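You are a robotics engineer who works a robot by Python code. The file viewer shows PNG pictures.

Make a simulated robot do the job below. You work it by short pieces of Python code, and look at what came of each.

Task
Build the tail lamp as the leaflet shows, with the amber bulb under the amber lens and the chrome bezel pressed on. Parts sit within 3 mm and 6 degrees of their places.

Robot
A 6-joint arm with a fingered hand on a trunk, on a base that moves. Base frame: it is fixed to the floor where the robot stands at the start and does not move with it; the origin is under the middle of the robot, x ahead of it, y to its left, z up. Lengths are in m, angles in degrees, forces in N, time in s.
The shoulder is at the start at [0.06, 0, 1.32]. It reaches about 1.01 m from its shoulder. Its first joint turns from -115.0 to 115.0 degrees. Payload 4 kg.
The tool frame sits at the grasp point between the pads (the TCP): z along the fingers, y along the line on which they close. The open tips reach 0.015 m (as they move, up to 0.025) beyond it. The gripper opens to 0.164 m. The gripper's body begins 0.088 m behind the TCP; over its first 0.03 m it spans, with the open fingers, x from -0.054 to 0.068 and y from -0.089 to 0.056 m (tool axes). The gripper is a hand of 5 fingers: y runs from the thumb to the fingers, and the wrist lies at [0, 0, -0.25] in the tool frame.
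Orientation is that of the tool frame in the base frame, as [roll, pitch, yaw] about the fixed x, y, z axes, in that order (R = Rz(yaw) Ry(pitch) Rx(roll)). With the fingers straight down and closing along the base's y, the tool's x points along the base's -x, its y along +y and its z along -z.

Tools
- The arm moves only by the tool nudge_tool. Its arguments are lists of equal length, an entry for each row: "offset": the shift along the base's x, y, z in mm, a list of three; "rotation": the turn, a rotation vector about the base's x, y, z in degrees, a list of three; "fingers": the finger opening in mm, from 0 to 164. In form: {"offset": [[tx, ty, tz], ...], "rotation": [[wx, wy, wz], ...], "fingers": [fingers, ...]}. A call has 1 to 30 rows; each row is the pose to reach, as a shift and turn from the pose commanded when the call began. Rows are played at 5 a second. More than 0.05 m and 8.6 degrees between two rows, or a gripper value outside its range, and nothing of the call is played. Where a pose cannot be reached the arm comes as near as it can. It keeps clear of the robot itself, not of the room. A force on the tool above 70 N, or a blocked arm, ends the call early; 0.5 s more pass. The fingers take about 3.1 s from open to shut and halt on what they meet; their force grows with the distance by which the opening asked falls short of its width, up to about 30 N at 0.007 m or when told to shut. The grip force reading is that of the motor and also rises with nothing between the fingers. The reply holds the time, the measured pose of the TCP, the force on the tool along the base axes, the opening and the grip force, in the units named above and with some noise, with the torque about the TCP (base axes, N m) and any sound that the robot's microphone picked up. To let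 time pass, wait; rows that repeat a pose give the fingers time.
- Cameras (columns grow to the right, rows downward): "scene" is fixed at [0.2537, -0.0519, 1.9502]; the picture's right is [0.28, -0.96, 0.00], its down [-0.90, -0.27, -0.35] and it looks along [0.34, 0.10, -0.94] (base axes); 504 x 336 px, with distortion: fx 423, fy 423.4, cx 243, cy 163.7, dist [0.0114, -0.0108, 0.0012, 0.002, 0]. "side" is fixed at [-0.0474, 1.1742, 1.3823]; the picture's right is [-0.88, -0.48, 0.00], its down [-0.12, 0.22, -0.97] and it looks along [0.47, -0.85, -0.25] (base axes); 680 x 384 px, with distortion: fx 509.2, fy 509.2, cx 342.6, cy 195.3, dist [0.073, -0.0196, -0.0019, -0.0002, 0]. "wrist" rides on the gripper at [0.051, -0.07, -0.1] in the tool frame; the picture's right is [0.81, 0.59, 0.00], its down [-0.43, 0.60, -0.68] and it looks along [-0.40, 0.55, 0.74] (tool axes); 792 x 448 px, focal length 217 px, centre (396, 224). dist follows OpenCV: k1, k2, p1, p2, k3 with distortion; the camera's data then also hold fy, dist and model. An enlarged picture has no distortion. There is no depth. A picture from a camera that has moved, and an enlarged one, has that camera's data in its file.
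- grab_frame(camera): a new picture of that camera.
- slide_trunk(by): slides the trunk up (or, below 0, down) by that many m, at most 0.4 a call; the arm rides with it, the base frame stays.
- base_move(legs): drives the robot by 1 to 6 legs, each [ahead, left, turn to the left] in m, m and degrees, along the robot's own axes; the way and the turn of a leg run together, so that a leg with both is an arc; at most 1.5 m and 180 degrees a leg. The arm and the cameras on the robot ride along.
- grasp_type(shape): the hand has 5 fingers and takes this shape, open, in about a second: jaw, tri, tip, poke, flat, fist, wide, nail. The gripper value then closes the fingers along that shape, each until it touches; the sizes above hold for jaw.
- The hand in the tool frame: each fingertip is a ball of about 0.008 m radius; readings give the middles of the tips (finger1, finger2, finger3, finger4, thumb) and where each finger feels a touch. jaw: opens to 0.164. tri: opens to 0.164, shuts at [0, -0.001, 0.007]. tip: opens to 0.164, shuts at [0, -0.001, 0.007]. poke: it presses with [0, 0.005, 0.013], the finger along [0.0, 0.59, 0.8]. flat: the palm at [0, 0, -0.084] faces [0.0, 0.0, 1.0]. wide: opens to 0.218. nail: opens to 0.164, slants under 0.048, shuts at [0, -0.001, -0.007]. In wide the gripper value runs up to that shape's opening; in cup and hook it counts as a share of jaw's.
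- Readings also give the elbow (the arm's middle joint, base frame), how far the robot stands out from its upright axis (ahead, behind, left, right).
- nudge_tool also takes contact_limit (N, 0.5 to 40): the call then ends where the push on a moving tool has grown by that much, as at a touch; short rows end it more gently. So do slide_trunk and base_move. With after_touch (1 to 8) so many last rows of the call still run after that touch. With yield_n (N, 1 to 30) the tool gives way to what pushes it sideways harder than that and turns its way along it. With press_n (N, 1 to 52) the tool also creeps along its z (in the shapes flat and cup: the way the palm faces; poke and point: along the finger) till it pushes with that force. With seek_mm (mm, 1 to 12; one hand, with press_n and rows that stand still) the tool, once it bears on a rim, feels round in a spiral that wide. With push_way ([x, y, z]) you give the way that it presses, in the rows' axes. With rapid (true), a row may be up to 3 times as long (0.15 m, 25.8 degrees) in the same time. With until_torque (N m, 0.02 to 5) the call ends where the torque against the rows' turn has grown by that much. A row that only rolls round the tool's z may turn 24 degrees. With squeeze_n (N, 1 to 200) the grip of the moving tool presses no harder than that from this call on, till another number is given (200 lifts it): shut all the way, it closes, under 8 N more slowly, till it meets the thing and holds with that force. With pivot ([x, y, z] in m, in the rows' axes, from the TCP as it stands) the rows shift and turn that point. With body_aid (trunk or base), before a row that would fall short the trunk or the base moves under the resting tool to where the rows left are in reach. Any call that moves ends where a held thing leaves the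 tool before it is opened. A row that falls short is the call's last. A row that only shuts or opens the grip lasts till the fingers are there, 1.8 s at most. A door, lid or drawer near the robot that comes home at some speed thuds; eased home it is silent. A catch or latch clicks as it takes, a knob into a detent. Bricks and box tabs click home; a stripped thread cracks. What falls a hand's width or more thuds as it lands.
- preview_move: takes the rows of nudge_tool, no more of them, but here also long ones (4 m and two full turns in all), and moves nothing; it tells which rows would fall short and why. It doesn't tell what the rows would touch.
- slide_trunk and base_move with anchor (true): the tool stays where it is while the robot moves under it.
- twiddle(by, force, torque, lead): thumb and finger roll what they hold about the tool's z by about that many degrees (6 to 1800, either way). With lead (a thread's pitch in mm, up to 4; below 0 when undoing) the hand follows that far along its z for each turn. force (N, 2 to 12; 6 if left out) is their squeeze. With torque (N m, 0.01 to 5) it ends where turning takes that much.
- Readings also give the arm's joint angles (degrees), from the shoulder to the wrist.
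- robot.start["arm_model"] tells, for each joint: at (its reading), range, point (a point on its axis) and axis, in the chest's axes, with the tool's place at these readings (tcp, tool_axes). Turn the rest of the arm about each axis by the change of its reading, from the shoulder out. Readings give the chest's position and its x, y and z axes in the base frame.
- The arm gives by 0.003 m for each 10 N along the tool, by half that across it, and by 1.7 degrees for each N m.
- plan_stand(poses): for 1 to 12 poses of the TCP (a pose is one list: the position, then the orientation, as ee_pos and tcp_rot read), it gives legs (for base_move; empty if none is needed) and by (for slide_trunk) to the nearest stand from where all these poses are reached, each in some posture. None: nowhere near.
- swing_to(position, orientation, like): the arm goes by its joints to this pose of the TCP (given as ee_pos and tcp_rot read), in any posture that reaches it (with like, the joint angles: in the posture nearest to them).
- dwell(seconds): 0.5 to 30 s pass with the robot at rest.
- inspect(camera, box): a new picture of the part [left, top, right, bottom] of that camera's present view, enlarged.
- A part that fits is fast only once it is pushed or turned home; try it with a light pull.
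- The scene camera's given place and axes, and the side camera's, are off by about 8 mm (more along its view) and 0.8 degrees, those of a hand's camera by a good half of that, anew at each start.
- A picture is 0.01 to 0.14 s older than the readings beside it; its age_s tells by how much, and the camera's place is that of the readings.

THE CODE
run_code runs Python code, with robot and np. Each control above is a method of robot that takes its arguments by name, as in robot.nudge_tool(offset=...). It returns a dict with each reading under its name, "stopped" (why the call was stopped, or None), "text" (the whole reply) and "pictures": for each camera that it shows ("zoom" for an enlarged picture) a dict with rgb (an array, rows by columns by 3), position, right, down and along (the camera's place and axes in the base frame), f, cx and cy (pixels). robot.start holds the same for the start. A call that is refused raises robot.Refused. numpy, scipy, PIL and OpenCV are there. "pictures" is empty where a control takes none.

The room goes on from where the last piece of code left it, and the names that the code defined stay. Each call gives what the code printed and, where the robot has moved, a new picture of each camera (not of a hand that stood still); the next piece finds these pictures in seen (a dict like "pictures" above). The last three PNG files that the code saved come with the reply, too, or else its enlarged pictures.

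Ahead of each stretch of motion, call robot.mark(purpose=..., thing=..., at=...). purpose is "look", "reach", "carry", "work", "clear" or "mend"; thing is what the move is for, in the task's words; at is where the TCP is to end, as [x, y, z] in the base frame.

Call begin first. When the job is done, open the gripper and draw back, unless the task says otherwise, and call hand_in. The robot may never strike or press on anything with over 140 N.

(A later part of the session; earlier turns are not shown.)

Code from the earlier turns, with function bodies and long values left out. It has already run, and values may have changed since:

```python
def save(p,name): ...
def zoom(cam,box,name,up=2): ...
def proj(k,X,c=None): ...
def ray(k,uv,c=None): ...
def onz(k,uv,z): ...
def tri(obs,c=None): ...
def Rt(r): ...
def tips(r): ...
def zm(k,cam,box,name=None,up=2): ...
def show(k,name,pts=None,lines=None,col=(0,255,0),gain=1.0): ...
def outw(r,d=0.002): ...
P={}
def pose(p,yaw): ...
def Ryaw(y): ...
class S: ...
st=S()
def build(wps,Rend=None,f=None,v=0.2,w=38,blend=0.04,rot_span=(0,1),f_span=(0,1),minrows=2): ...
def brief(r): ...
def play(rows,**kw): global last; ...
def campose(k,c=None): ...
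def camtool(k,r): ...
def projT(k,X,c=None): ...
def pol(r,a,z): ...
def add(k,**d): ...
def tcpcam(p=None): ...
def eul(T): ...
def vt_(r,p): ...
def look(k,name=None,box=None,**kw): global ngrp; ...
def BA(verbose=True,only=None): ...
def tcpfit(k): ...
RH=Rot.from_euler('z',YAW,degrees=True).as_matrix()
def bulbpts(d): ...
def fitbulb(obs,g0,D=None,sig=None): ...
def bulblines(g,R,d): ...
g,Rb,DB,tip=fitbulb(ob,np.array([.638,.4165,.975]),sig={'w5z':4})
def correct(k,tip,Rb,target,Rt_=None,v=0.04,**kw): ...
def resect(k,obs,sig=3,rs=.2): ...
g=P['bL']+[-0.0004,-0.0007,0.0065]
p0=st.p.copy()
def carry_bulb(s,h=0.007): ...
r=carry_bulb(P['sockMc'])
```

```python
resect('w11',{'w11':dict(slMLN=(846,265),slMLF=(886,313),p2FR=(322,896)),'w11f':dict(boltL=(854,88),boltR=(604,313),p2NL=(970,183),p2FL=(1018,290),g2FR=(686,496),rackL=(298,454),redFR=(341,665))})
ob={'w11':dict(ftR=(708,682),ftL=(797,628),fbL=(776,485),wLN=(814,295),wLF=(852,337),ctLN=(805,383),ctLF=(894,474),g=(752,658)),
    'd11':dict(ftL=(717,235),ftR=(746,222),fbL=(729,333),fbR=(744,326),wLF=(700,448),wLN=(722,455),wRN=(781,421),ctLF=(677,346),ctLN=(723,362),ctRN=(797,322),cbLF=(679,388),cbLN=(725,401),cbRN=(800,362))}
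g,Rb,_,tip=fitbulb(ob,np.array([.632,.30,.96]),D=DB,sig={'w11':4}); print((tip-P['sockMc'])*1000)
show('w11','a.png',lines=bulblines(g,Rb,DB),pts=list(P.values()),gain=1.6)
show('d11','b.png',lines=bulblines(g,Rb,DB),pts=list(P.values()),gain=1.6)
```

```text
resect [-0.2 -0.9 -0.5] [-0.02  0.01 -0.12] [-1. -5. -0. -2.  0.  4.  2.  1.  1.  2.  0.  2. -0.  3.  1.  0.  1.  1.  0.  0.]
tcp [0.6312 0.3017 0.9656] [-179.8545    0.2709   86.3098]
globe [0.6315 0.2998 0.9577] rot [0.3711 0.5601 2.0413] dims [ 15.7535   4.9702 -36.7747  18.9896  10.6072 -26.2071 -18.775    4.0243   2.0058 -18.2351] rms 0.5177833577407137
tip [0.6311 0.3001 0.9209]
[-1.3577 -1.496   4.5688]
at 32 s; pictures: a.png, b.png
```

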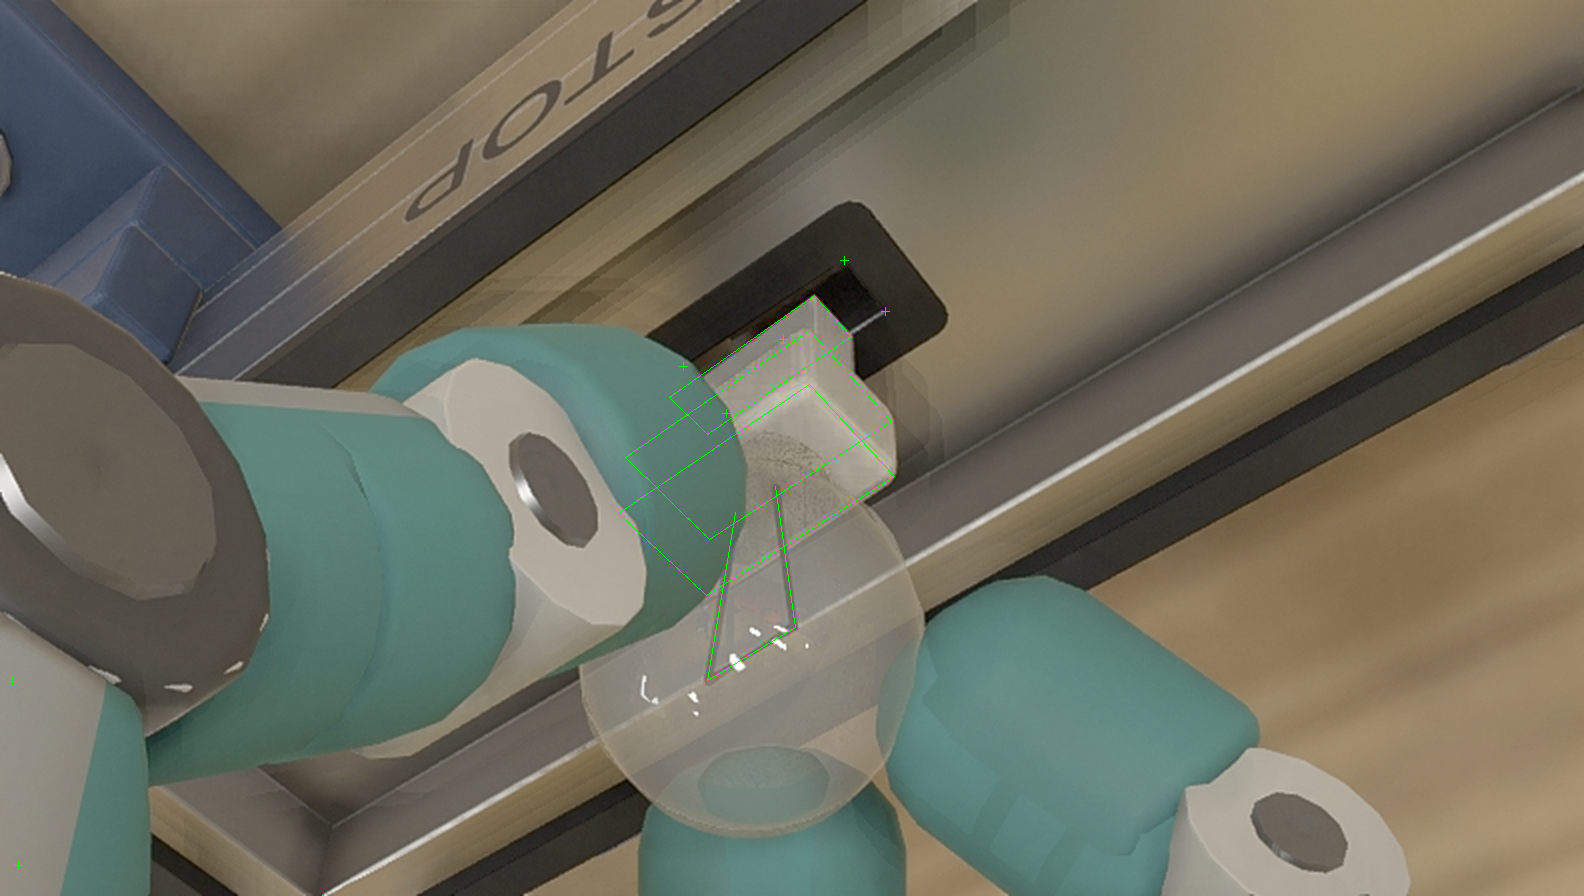

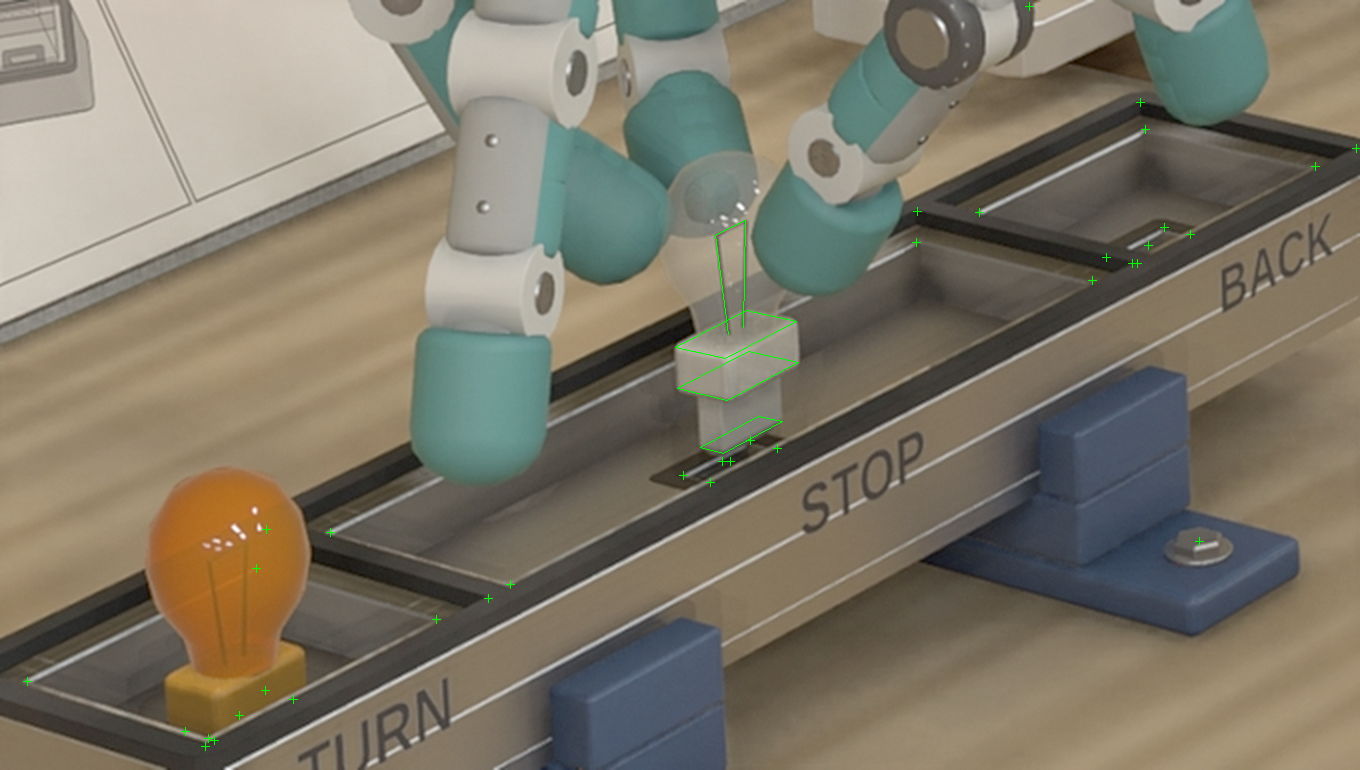

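```python
def insert(k,tip,Rb,s):
    d,dR=correct(k,tip,Rb,s); d=d*1000; rv=dR.as_rotvec(degrees=True); h=-d[2]
    robot.mark(purpose='work',thing='clear bulb',at=[round(s[0],4),round(s[1],4),0.95])
    zq=[-(h-2)*0.35,-(h-2)*0.7,-(h-2),-(h-1),-h-0.7,-h-3,-h-5.5,-h-8,-h-10,-h-11.5,-h-12.8]
    fr=[0.6,1,1]+[1]*8
    return play(dict(offset=[[d[0]*a,d[1]*a,z] for a,z in zip(fr,zq)],rotation=[(rv*a).tolist() for a in fr],fingers=[0]*len(zq)),contact_limit=7)
r=insert('w11',tip,Rb,P['sockMc'])
look('w12','a.png',[345,140,450,240],gain=1.8)
zm('d12','side',[232,243,300,299]); show('d12','b.png',gain=1.6,lines=bulblines(P['sockMc']+[0,0,.0265],RH,DB))
```

```text
shift [ 0.9852  1.7882 -4.5813] turn [-0.3711 -0.5601 -2.0413]
{'stopped': None, 't': 34.3, 'ee_pos': [0.6334, 0.3037, 0.9523], 'tcp_rot': [179.3, 0.4, 84.2], 'wrist_force': [-2.0, 1.4, 5.5], 'ft_torque': [0.0, -0.01, -0.02], 'width': 0.0245, 'grasp_force': 14.2, 'fingertips': [[0.0912, -0.0302, 0.0036], [0.0104, 0.0135, 0.0049], [-0.0113, 0.015, 0.0048], [-0.0904, -0.0296, 0.0044], [0.0007, -0.0167, 0.0053]], 'touch': [None, [0.0062, 0.01, 0.0062], [-0.0072, 0.011, 0.0055], None, [-0.0006, -0.0104, 0.0062]], 'joint angles': [-35.6, 46.7, 0.0, 103.4, -1.2, 29.5, 42.4], "joints allow a turn about the tool's z of": [130.0, -210.0], 'heard': 'snap'}
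at 34 s; pictures: scene, wrist, side, a.png, b.png
```

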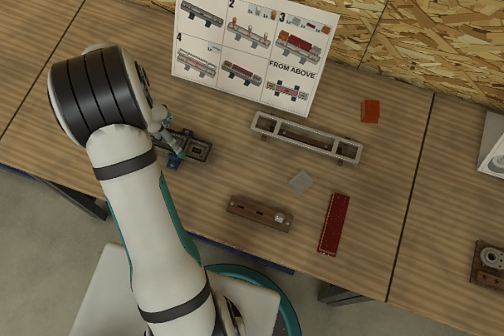

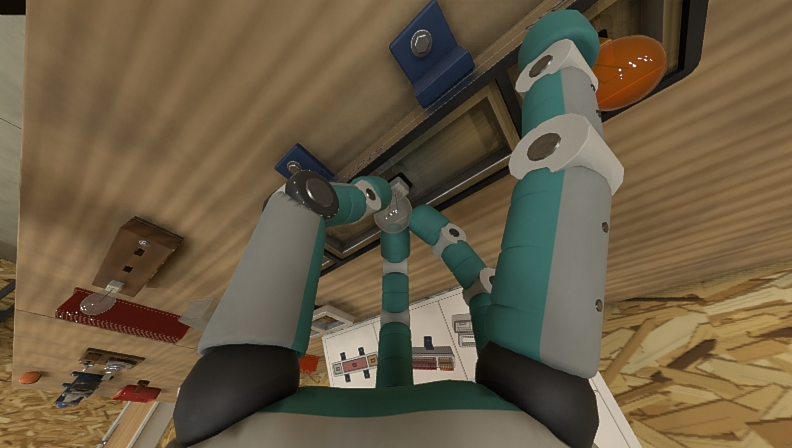

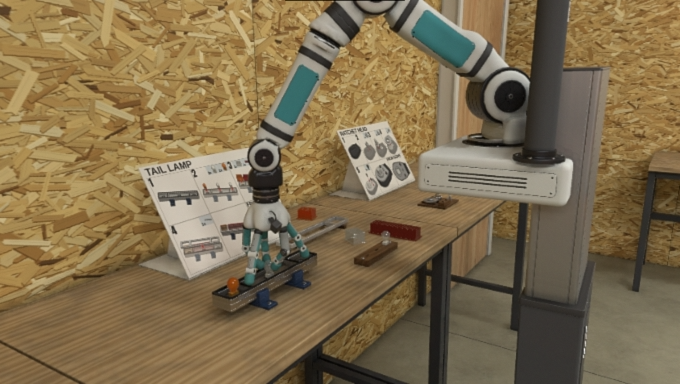

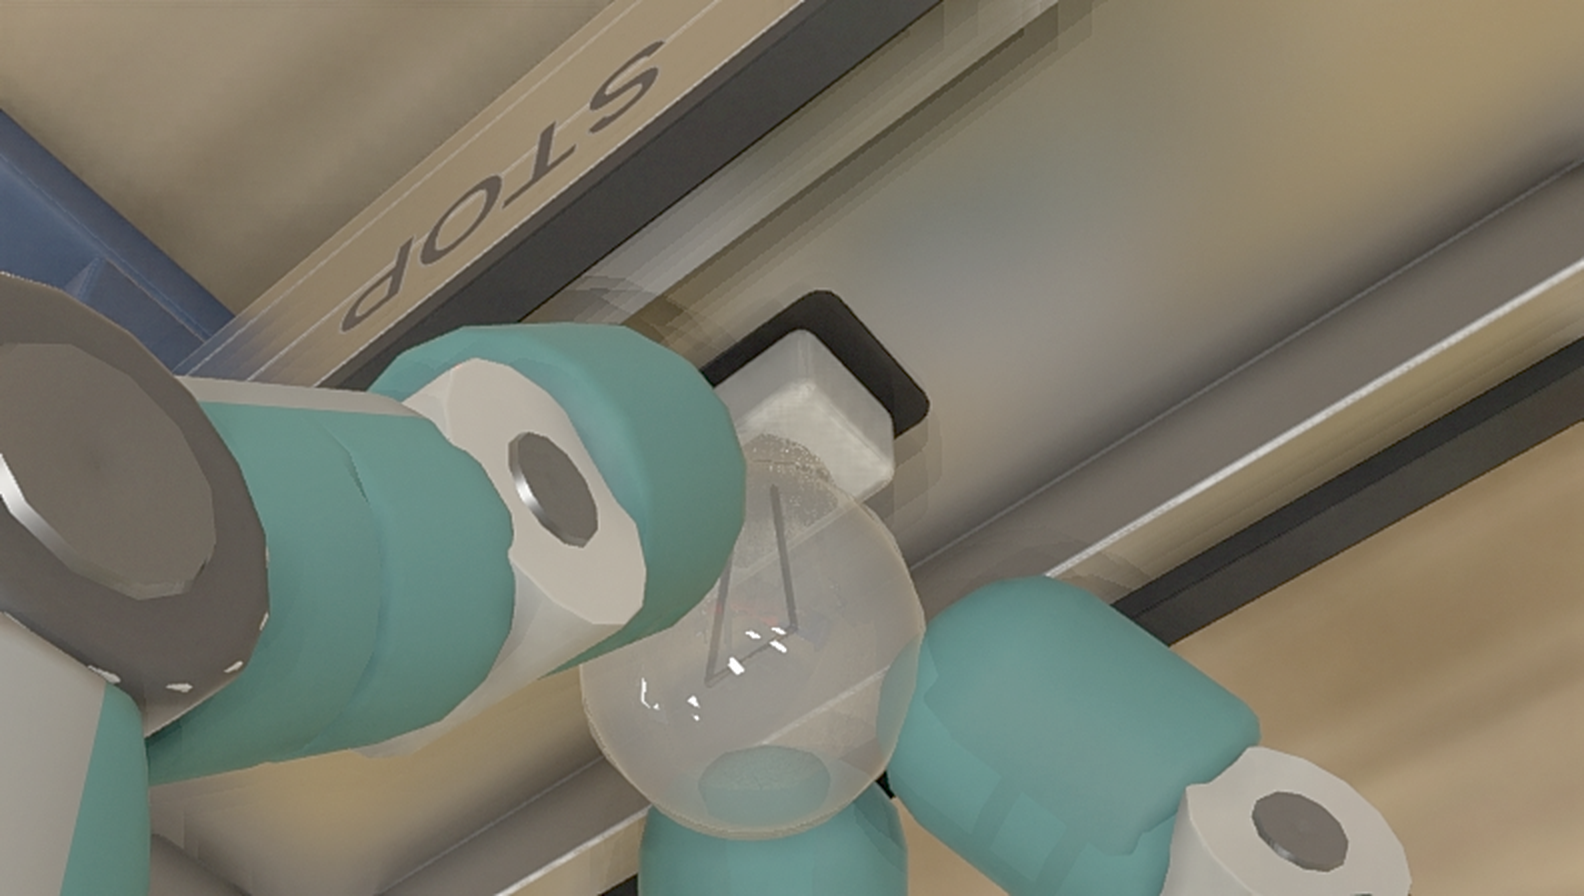

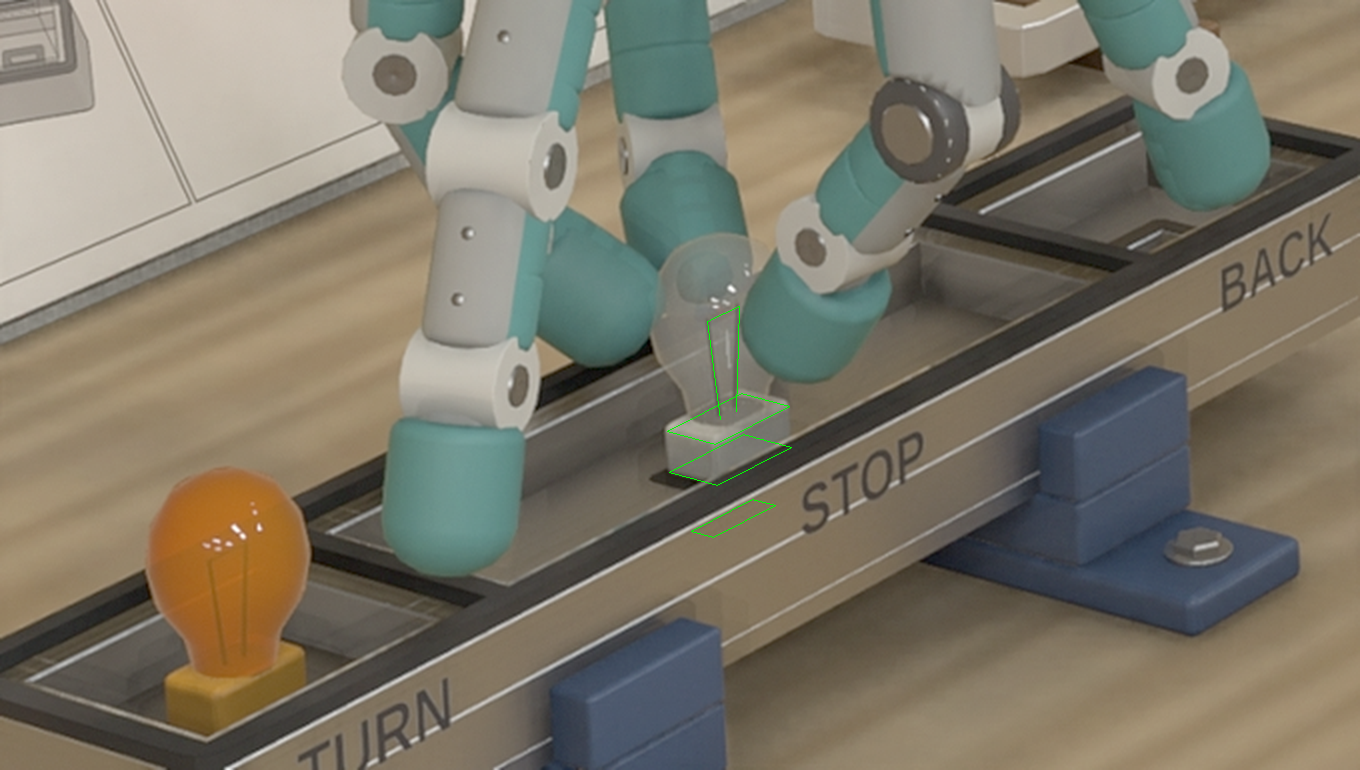

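```python
def pull(dx=0,dy=0,dz=4.6):
    return play(dict(offset=[[dx*.5,dy*.5,dz*.5]]+[[dx,dy,dz]]*3,rotation=[[0,0,0]]*4,fingers=[0]*4))
r=pull(-0.3,0.2,4.8)
if r['mean force'][2]<-1.0:
    robot.mark(purpose='clear',thing='clear bulb',at=[0.633,0.302,0.99])
    r=play(dict(offset=[[0,0,0]],rotation=[[0,0,0]],fingers=[40]))
    g=P['bR']+[-0.0004,-0.0012,0.0058]
    robot.mark(purpose='reach',thing='clear bulb',at=g.round(4).tolist())
    p0=st.p.copy()
    r=play(build([[p0[0],p0[1],1.005],[g[0],g[1],1.005],g],Ryaw(86.5),v=0.2,blend=[0.03,0.04],rot_span=(0.1,0.8)))
    look('w13','a.png',[290,130,502,300],pts=[list(P['bR'])+[.012]],gain=1.3)
zm('d13','side',[232,243,300,299]); show('d13','b.png',gain=1.6,lines=bulblines(P['sockMc']+[0,0,.0265],RH,DB))
```

```text
{'stopped': None, 't': 35.2, 'ee_pos': [0.6332, 0.3016, 0.9517], 'tcp_rot': [179.3, 0.4, 84.2], 'wrist_force': [-0.8, 2.1, -5.1], 'mean force': [0.21, 3.06, -3.57], 'ft_torque': [0.05, 0.01, -0.01], 'width': 0.0231, 'grasp_force': 14.3, 'fingertips': [[0.0912, -0.0302, 0.0036], [0.0103, 0.0137, 0.0051], [-0.0113, 0.015, 0.0048], [-0.0904, -0.0296, 0.0044], [0.0007, -0.0167, 0.0053]], 'touch': [None, [0.0063, 0.0103, 0.0064], [-0.0076, 0.0106, 0.0062], None, [-0.0006, -0.0112, 0.0068]], 'joint angles': [-35.6, 46.4, 0.0, 103.7, -1.1, 29.5, 42.4], "joints allow a turn about the tool's z of": [130.0, -210.0]}
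{'stopped': None, 't': 37.6, 'ee_pos': [0.6336, 0.3018, 0.9514], 'tcp_rot': [179.3, 0.4, 84.2], 'wrist_force': [0.4, -0.2, 0.4], 'mean force': [-0.27, 0.45, -0.12], 'ft_torque': [0.01, 0.01, -0.03], 'width': 0.0393, 'grasp_force': 0.1, 'fingertips': [[0.1123, -0.0367, -0.0102], [0.0161, 0.0218, 0.0069], [-0.0166, 0.0228, 0.0069], [-0.1115, -0.0367, -0.0104], [0.0002, -0.0284, 0.0068]], 'joint angles': [-35.7, 46.6, 0.0, 103.5, -1.3, 29.6, 42.5], "joints allow a turn about the tool's z of": [130.0, -210.0]}
{'stopped': None, 't': 41.2, 'ee_pos': [0.5084, -0.0768, 0.9342], 'tcp_rot': [-179.9, 0.0, 86.4], 'wrist_force': [-0.2, 0.1, -0.2], 'ft_torque': [-0.02, -0.03, -0.02], 'width': 0.0395, 'grasp_force': 0.0, 'fingertips': [[0.1122, -0.0372, -0.0104], [0.0161, 0.0226, 0.0063], [-0.0166, 0.0228, 0.0069], [-0.1131, -0.0368, -0.0107], [0.0002, -0.0284, 0.0068]], 'joint angles': [14.2, 35.9, 0.0, 139.5, 0.7, 4.6, -11.3], "joints allow a turn about the tool's z of": [190.0, -170.0]}
at 41 s; pictures: scene, wrist, side, a.png, b.png
```

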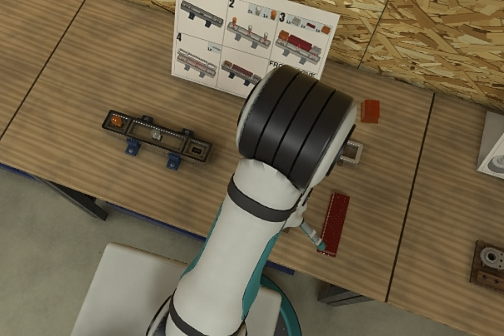

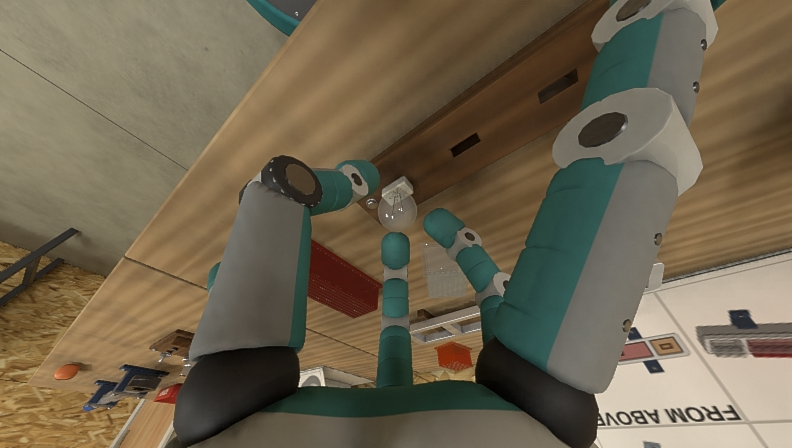

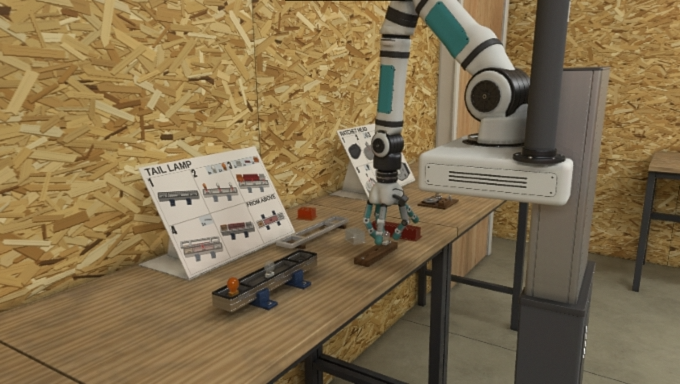

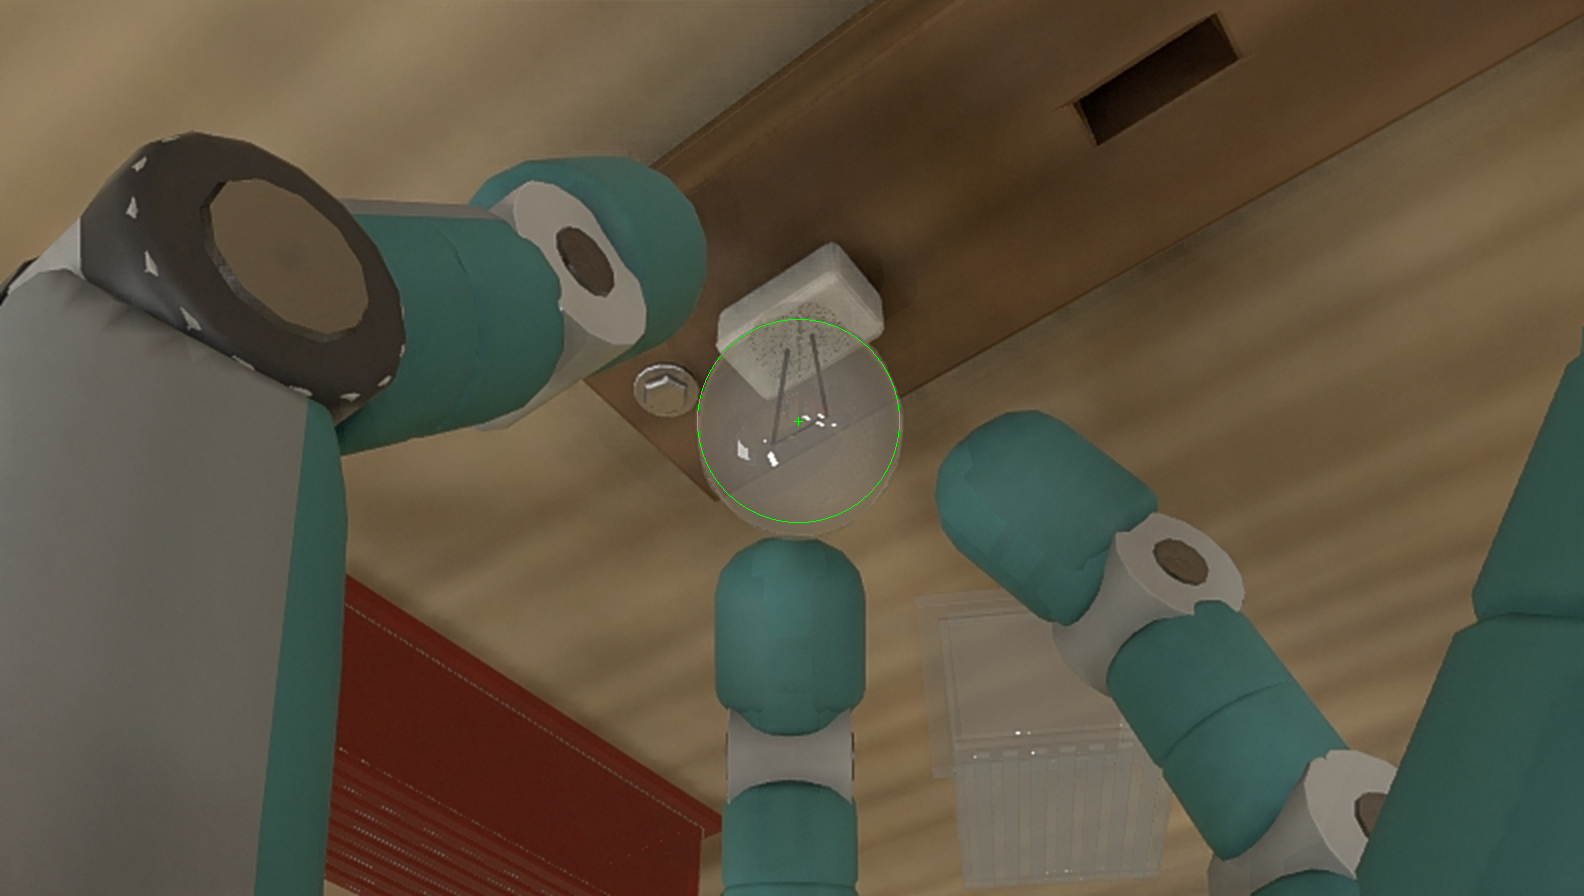

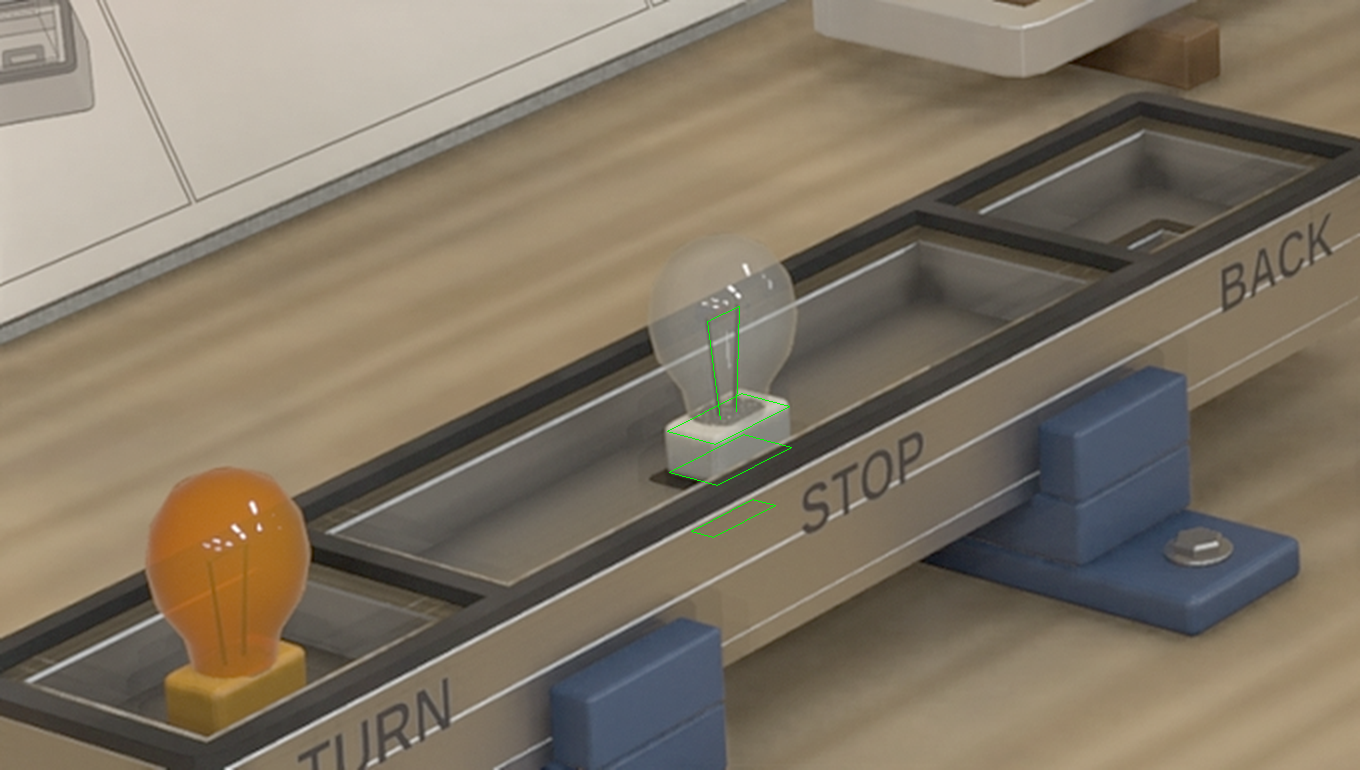

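```python
resect('w13',dict(bR=(801,430),rackR=(664,396),rkFR=(716,499),redFL=(701,896),clF=(965,887),clL=(1161,877)) if False else dict(bR=(801,430),rackR=(664,396),rkFR=(716,499)))
d=(P['bR']+[0.0005,-0.0005,0.0062]-tcpfit('w13')[0])*1000; print(d)
d=np.clip(d,-2.5,2.5)
r=play(dict(offset=[d.tolist()]*4,rotation=[[0,0,0]]*4,fingers=[34,26,0,0]),squeeze_n=14)
look('w14','c.png',[290,130,502,300],gain=1.3)
if 0.018<r['width']<0.028 and sum(t is not None for t in r['touch'])==3:
    r=carry_bulb(P['sockR']+[0,0.001,0],h=0.007)
    look('w15','a.png',[345,140,450,240],gain=1.8)
    zm('d15','side',[262,232,330,288]); show('d15','b.png',gain=1.6)
    look('w15f','c.png',gain=1.5,pts=list(P.values()))
```

```text
resect [-0.2 -1.  -0.1] [ 0.05 -0.01  0.02] [-1.  1.  1. -4. -0.  1.]
tcp [ 0.5085 -0.0741  0.9325] [-179.7578   -0.0583   86.323 ]
[ 1.3493  1.011  -0.9749]
{'stopped': None, 't': 43.1, 'ee_pos': [0.5114, -0.0723, 0.9313], 'tcp_rot': [-179.9, 0.0, 86.4], 'wrist_force': [0.6, 0.1, 1.3], 'mean force': [-0.13, 0.12, -0.25], 'ft_torque': [-0.01, -0.01, 0.03], 'width': 0.0274, 'grasp_force': 13.8, 'fingertips': [[0.0967, -0.0314, 0.0021], [0.0113, 0.0141, 0.005], [-0.0114, 0.0139, 0.0058], [-0.099, -0.0321, 0.0002], [0.0001, -0.0168, 0.0038]], 'touch': [None, [0.0065, 0.011, 0.0049], [-0.0071, 0.0099, 0.0059], None, [0.001, -0.0109, 0.0049]], 'joint angles': [13.8, 36.0, 0.0, 139.3, 0.8, 4.7, -11.0], "joints allow a turn about the tool's z of": [190.0, -170.0]}
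{'stopped': None, 't': 44.2, 'ee_pos': [0.5093, -0.073, 0.9558], 'tcp_rot': [-179.9, 0.0, 86.4], 'wrist_force': [0.3, 1.0, 0.5], 'ft_torque': [0.02, 0.03, 0.01], 'width': 0.0273, 'grasp_force': 13.7, 'fingertips': [[0.0959, -0.0305, 0.0038], [0.0113, 0.0141, 0.005], [-0.0101, 0.0142, 0.0048], [-0.0889, -0.0291, 0.0054], [0.0001, -0.0168, 0.0038]], 'touch': [None, [0.0066, 0.011, 0.0055], [-0.0053, 0.0097, 0.0061], None, [0.0012, -0.0108, 0.0049]], 'joint angles': [13.8, 31.3, 0.0, 141.0, 0.4, 7.7, -10.6], "joints allow a turn about the tool's z of": [180.0, -160.0]}
{'stopped': None, 't': 47.2, 'ee_pos': [0.6258, 0.184, 0.9684], 'tcp_rot': [-179.9, 0.0, 86.4], 'wrist_force': [0.8, -1.3, -0.1], 'ft_torque': [0.01, -0.02, -0.01], 'width': 0.0271, 'grasp_force': 14.3, 'fingertips': [[0.098, -0.031, 0.0016], [0.0113, 0.0141, 0.005], [-0.0101, 0.0142, 0.0048], [-0.0889, -0.0291, 0.0054], [0.0001, -0.0168, 0.0038]], 'touch': [None, [0.0073, 0.0116, 0.0049], [-0.006, 0.0094, 0.0058], None, [0.001, -0.0113, 0.0054]], 'joint angles': [-23.8, 38.7, 0.0, 116.8, 0.1, 24.5, 27.3], "joints allow a turn about the tool's z of": [140.0, -200.0]}
at 47 s; pictures: scene, wrist, side, a.png, b.png, c.png
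```

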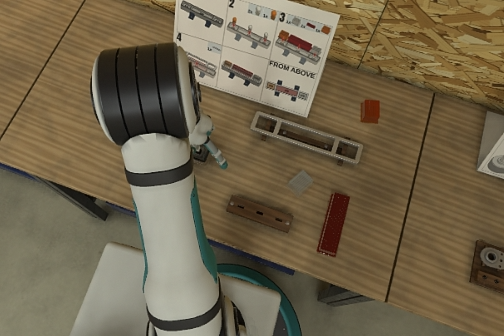

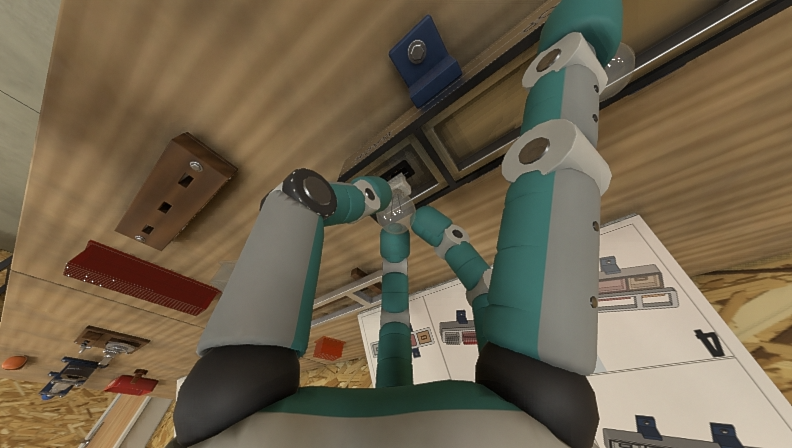

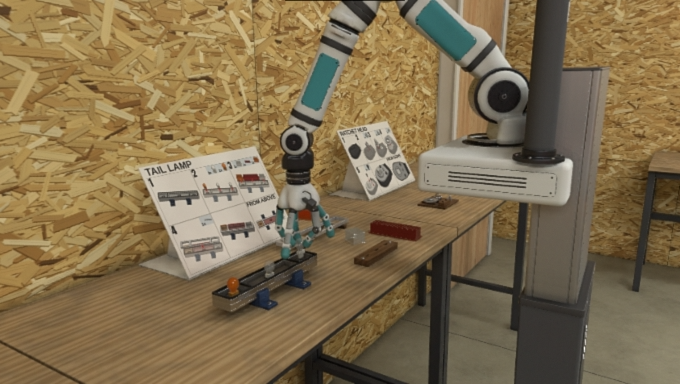

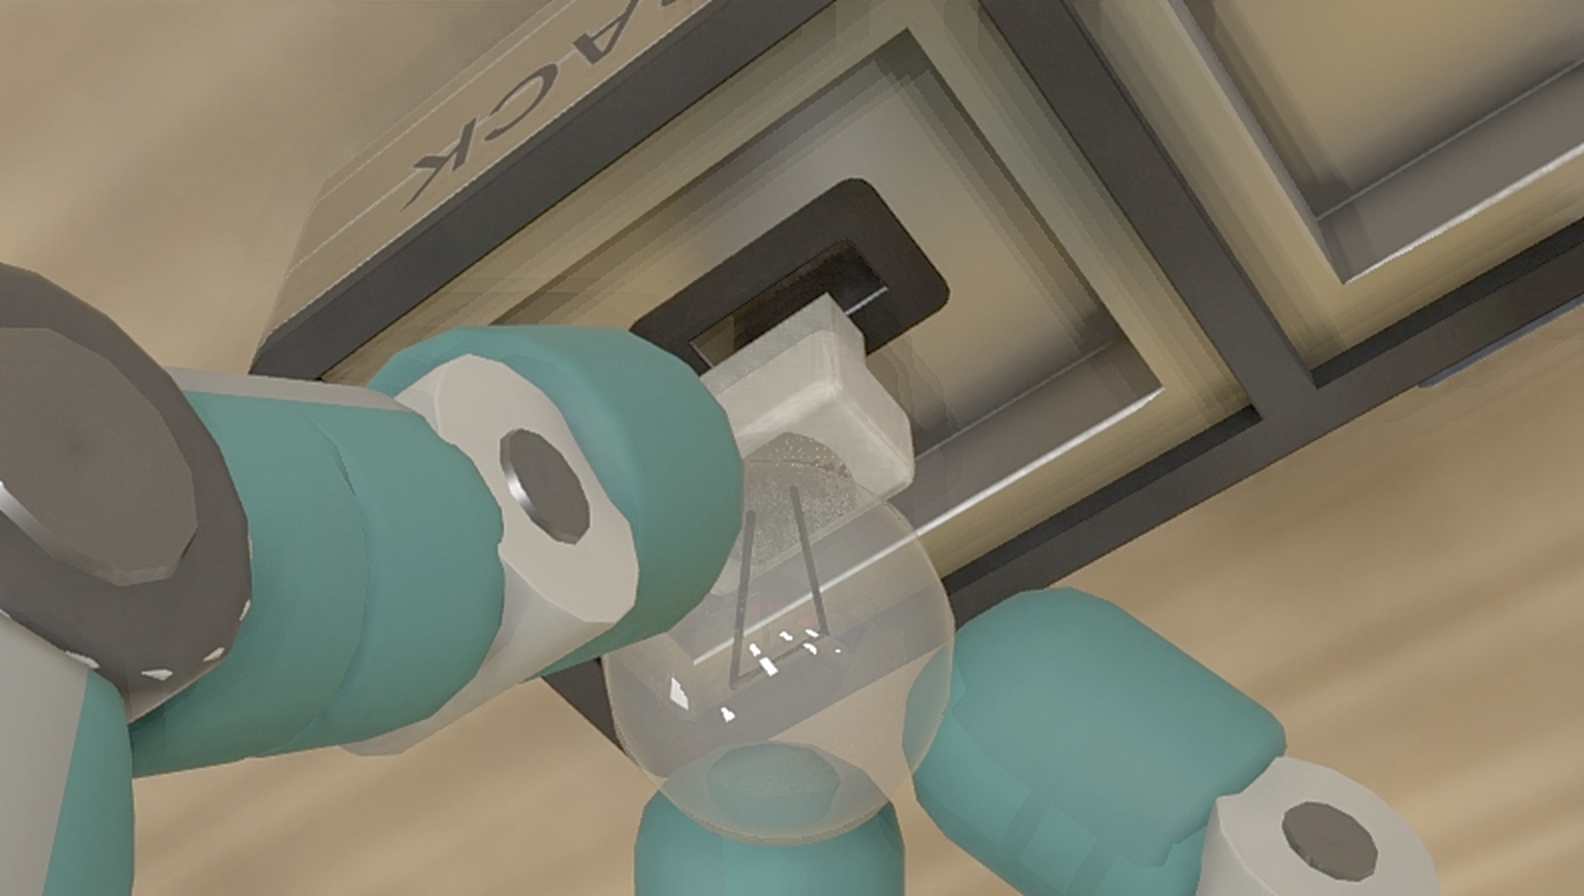

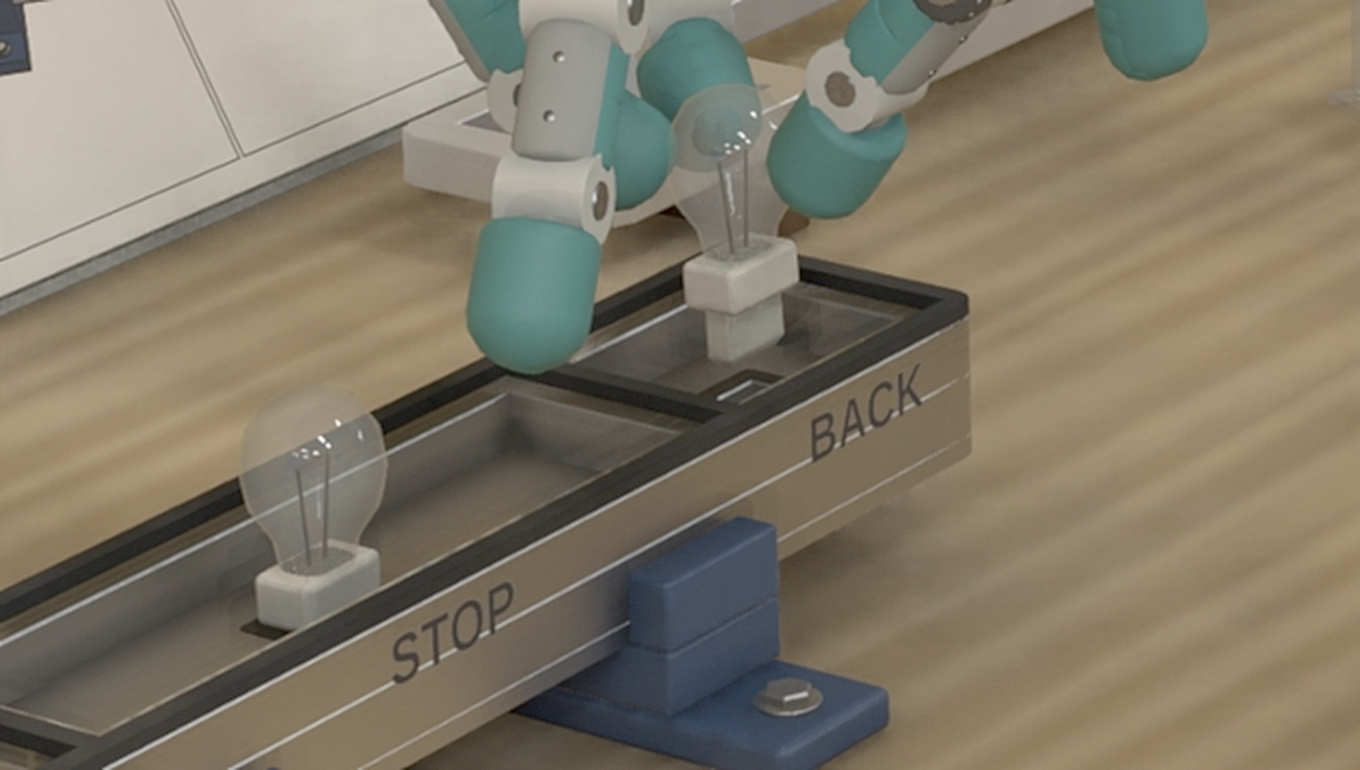

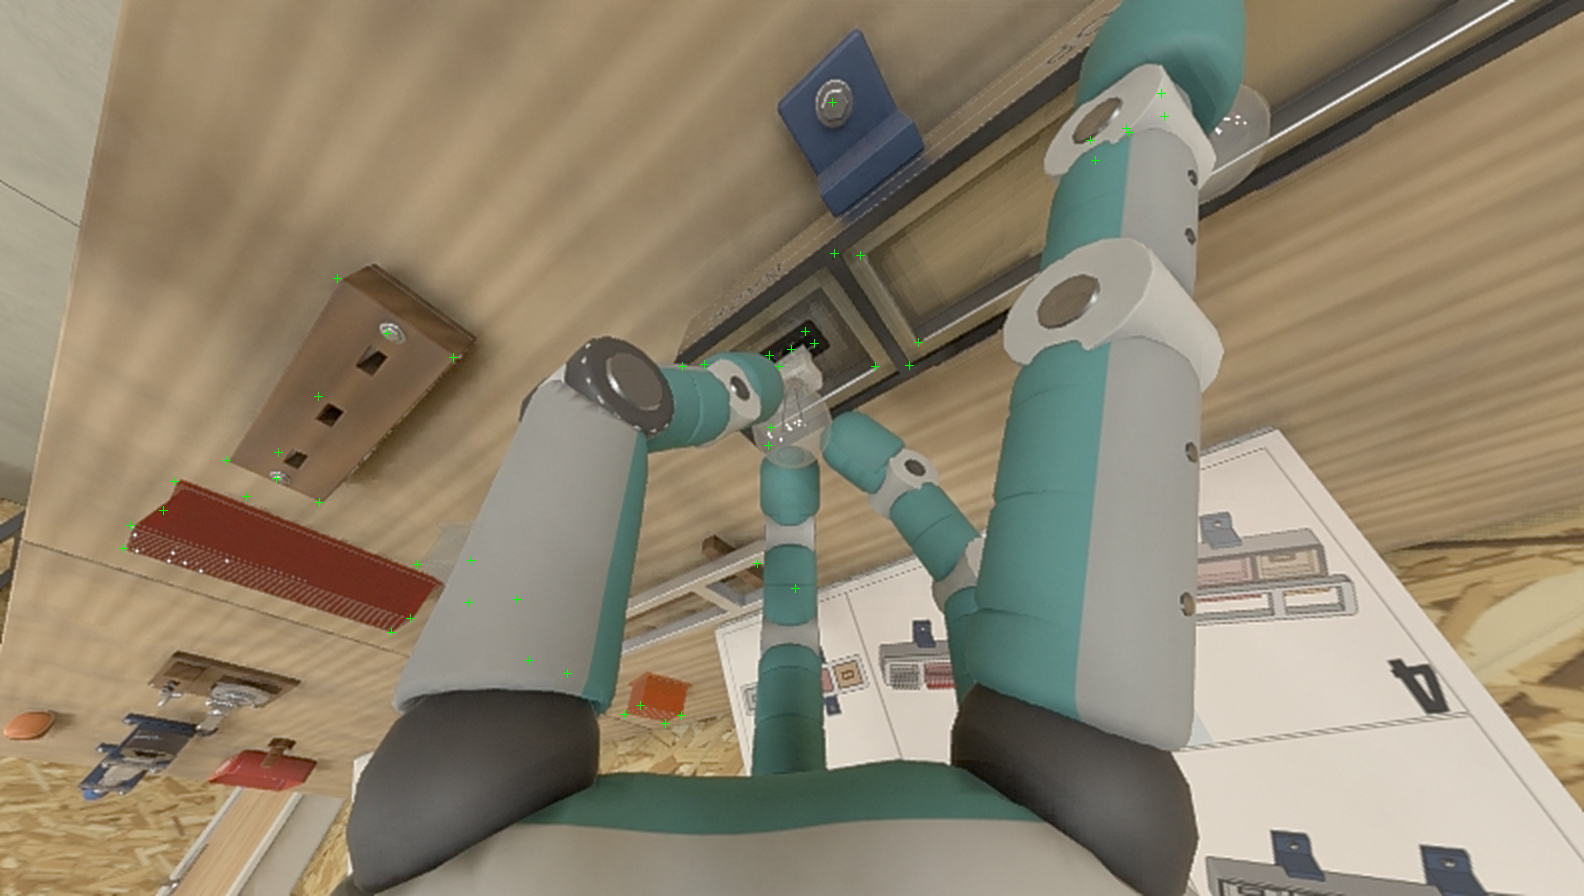

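```python
resect('w15',{'w15':dict(slRLN=(848,239),slRLF=(888,289),slRRN=(690,343),p3FL=(1166,389),p2FR=(1345,285),g2FR=(1316,387),p3FR=(693,663)),'w15f':dict(boltR=(834,103),rackL=(391,333),redFR=(392,631))})
ob={'w15':dict(ftR=(734,685),ftL=(828,637),fbL=(793,487),fbR=(750,513),wLN=(828,293),wLF=(864,334),ctLN=(832,388),ctLF=(913,481),g=(780,661)),
    'd15':dict(ftL=(719,163),ftR=(746,151),fbL=(732,253),fbR=(746,247),wLF=(709,355),wLN=(729,363),wRN=(783,335),ctLF=(683,266),ctLN=(727,278),ctRN=(797,244),cbLF=(687,303),cbLN=(730,315),cbRN=(800,281))}
g,Rb,_,tip=fitbulb(ob,np.array([.625,.186,.96]),D=DB,sig={'w15':4}); print((tip-P['sockR'])*1000)
show('w15','a.png',lines=bulblines(g,Rb,DB),pts=list(P.values()),gain=1.6)
show('d15','b.png',lines=bulblines(g,Rb,DB),pts=list(P.values()),gain=1.6)
```

```text
resect [-0.8 -0.2 -0.7] [-0.01  0.01 -0.05] [-0. -3.  1. -2. -2. -1. -6.  4.  9. -1. -1.  0.  2.  2.  1.  2.  0.  1.  1.  1.]
tcp [0.6245 0.1852 0.9683] [-179.7691    0.0116   86.3739]
globe [0.6252 0.1857 0.9624] rot [-0.6382  2.4463 -1.808 ] dims [ 15.7535   4.9702 -36.7747  18.9896  10.6072 -26.2071 -18.775    4.0243   2.0058 -18.2351] rms 0.5737459748050329
tip [0.6236 0.1853 0.9257]
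[-1.7102 -0.7158  9.299 ]
at 47 s; pictures: a.png, b.png
```

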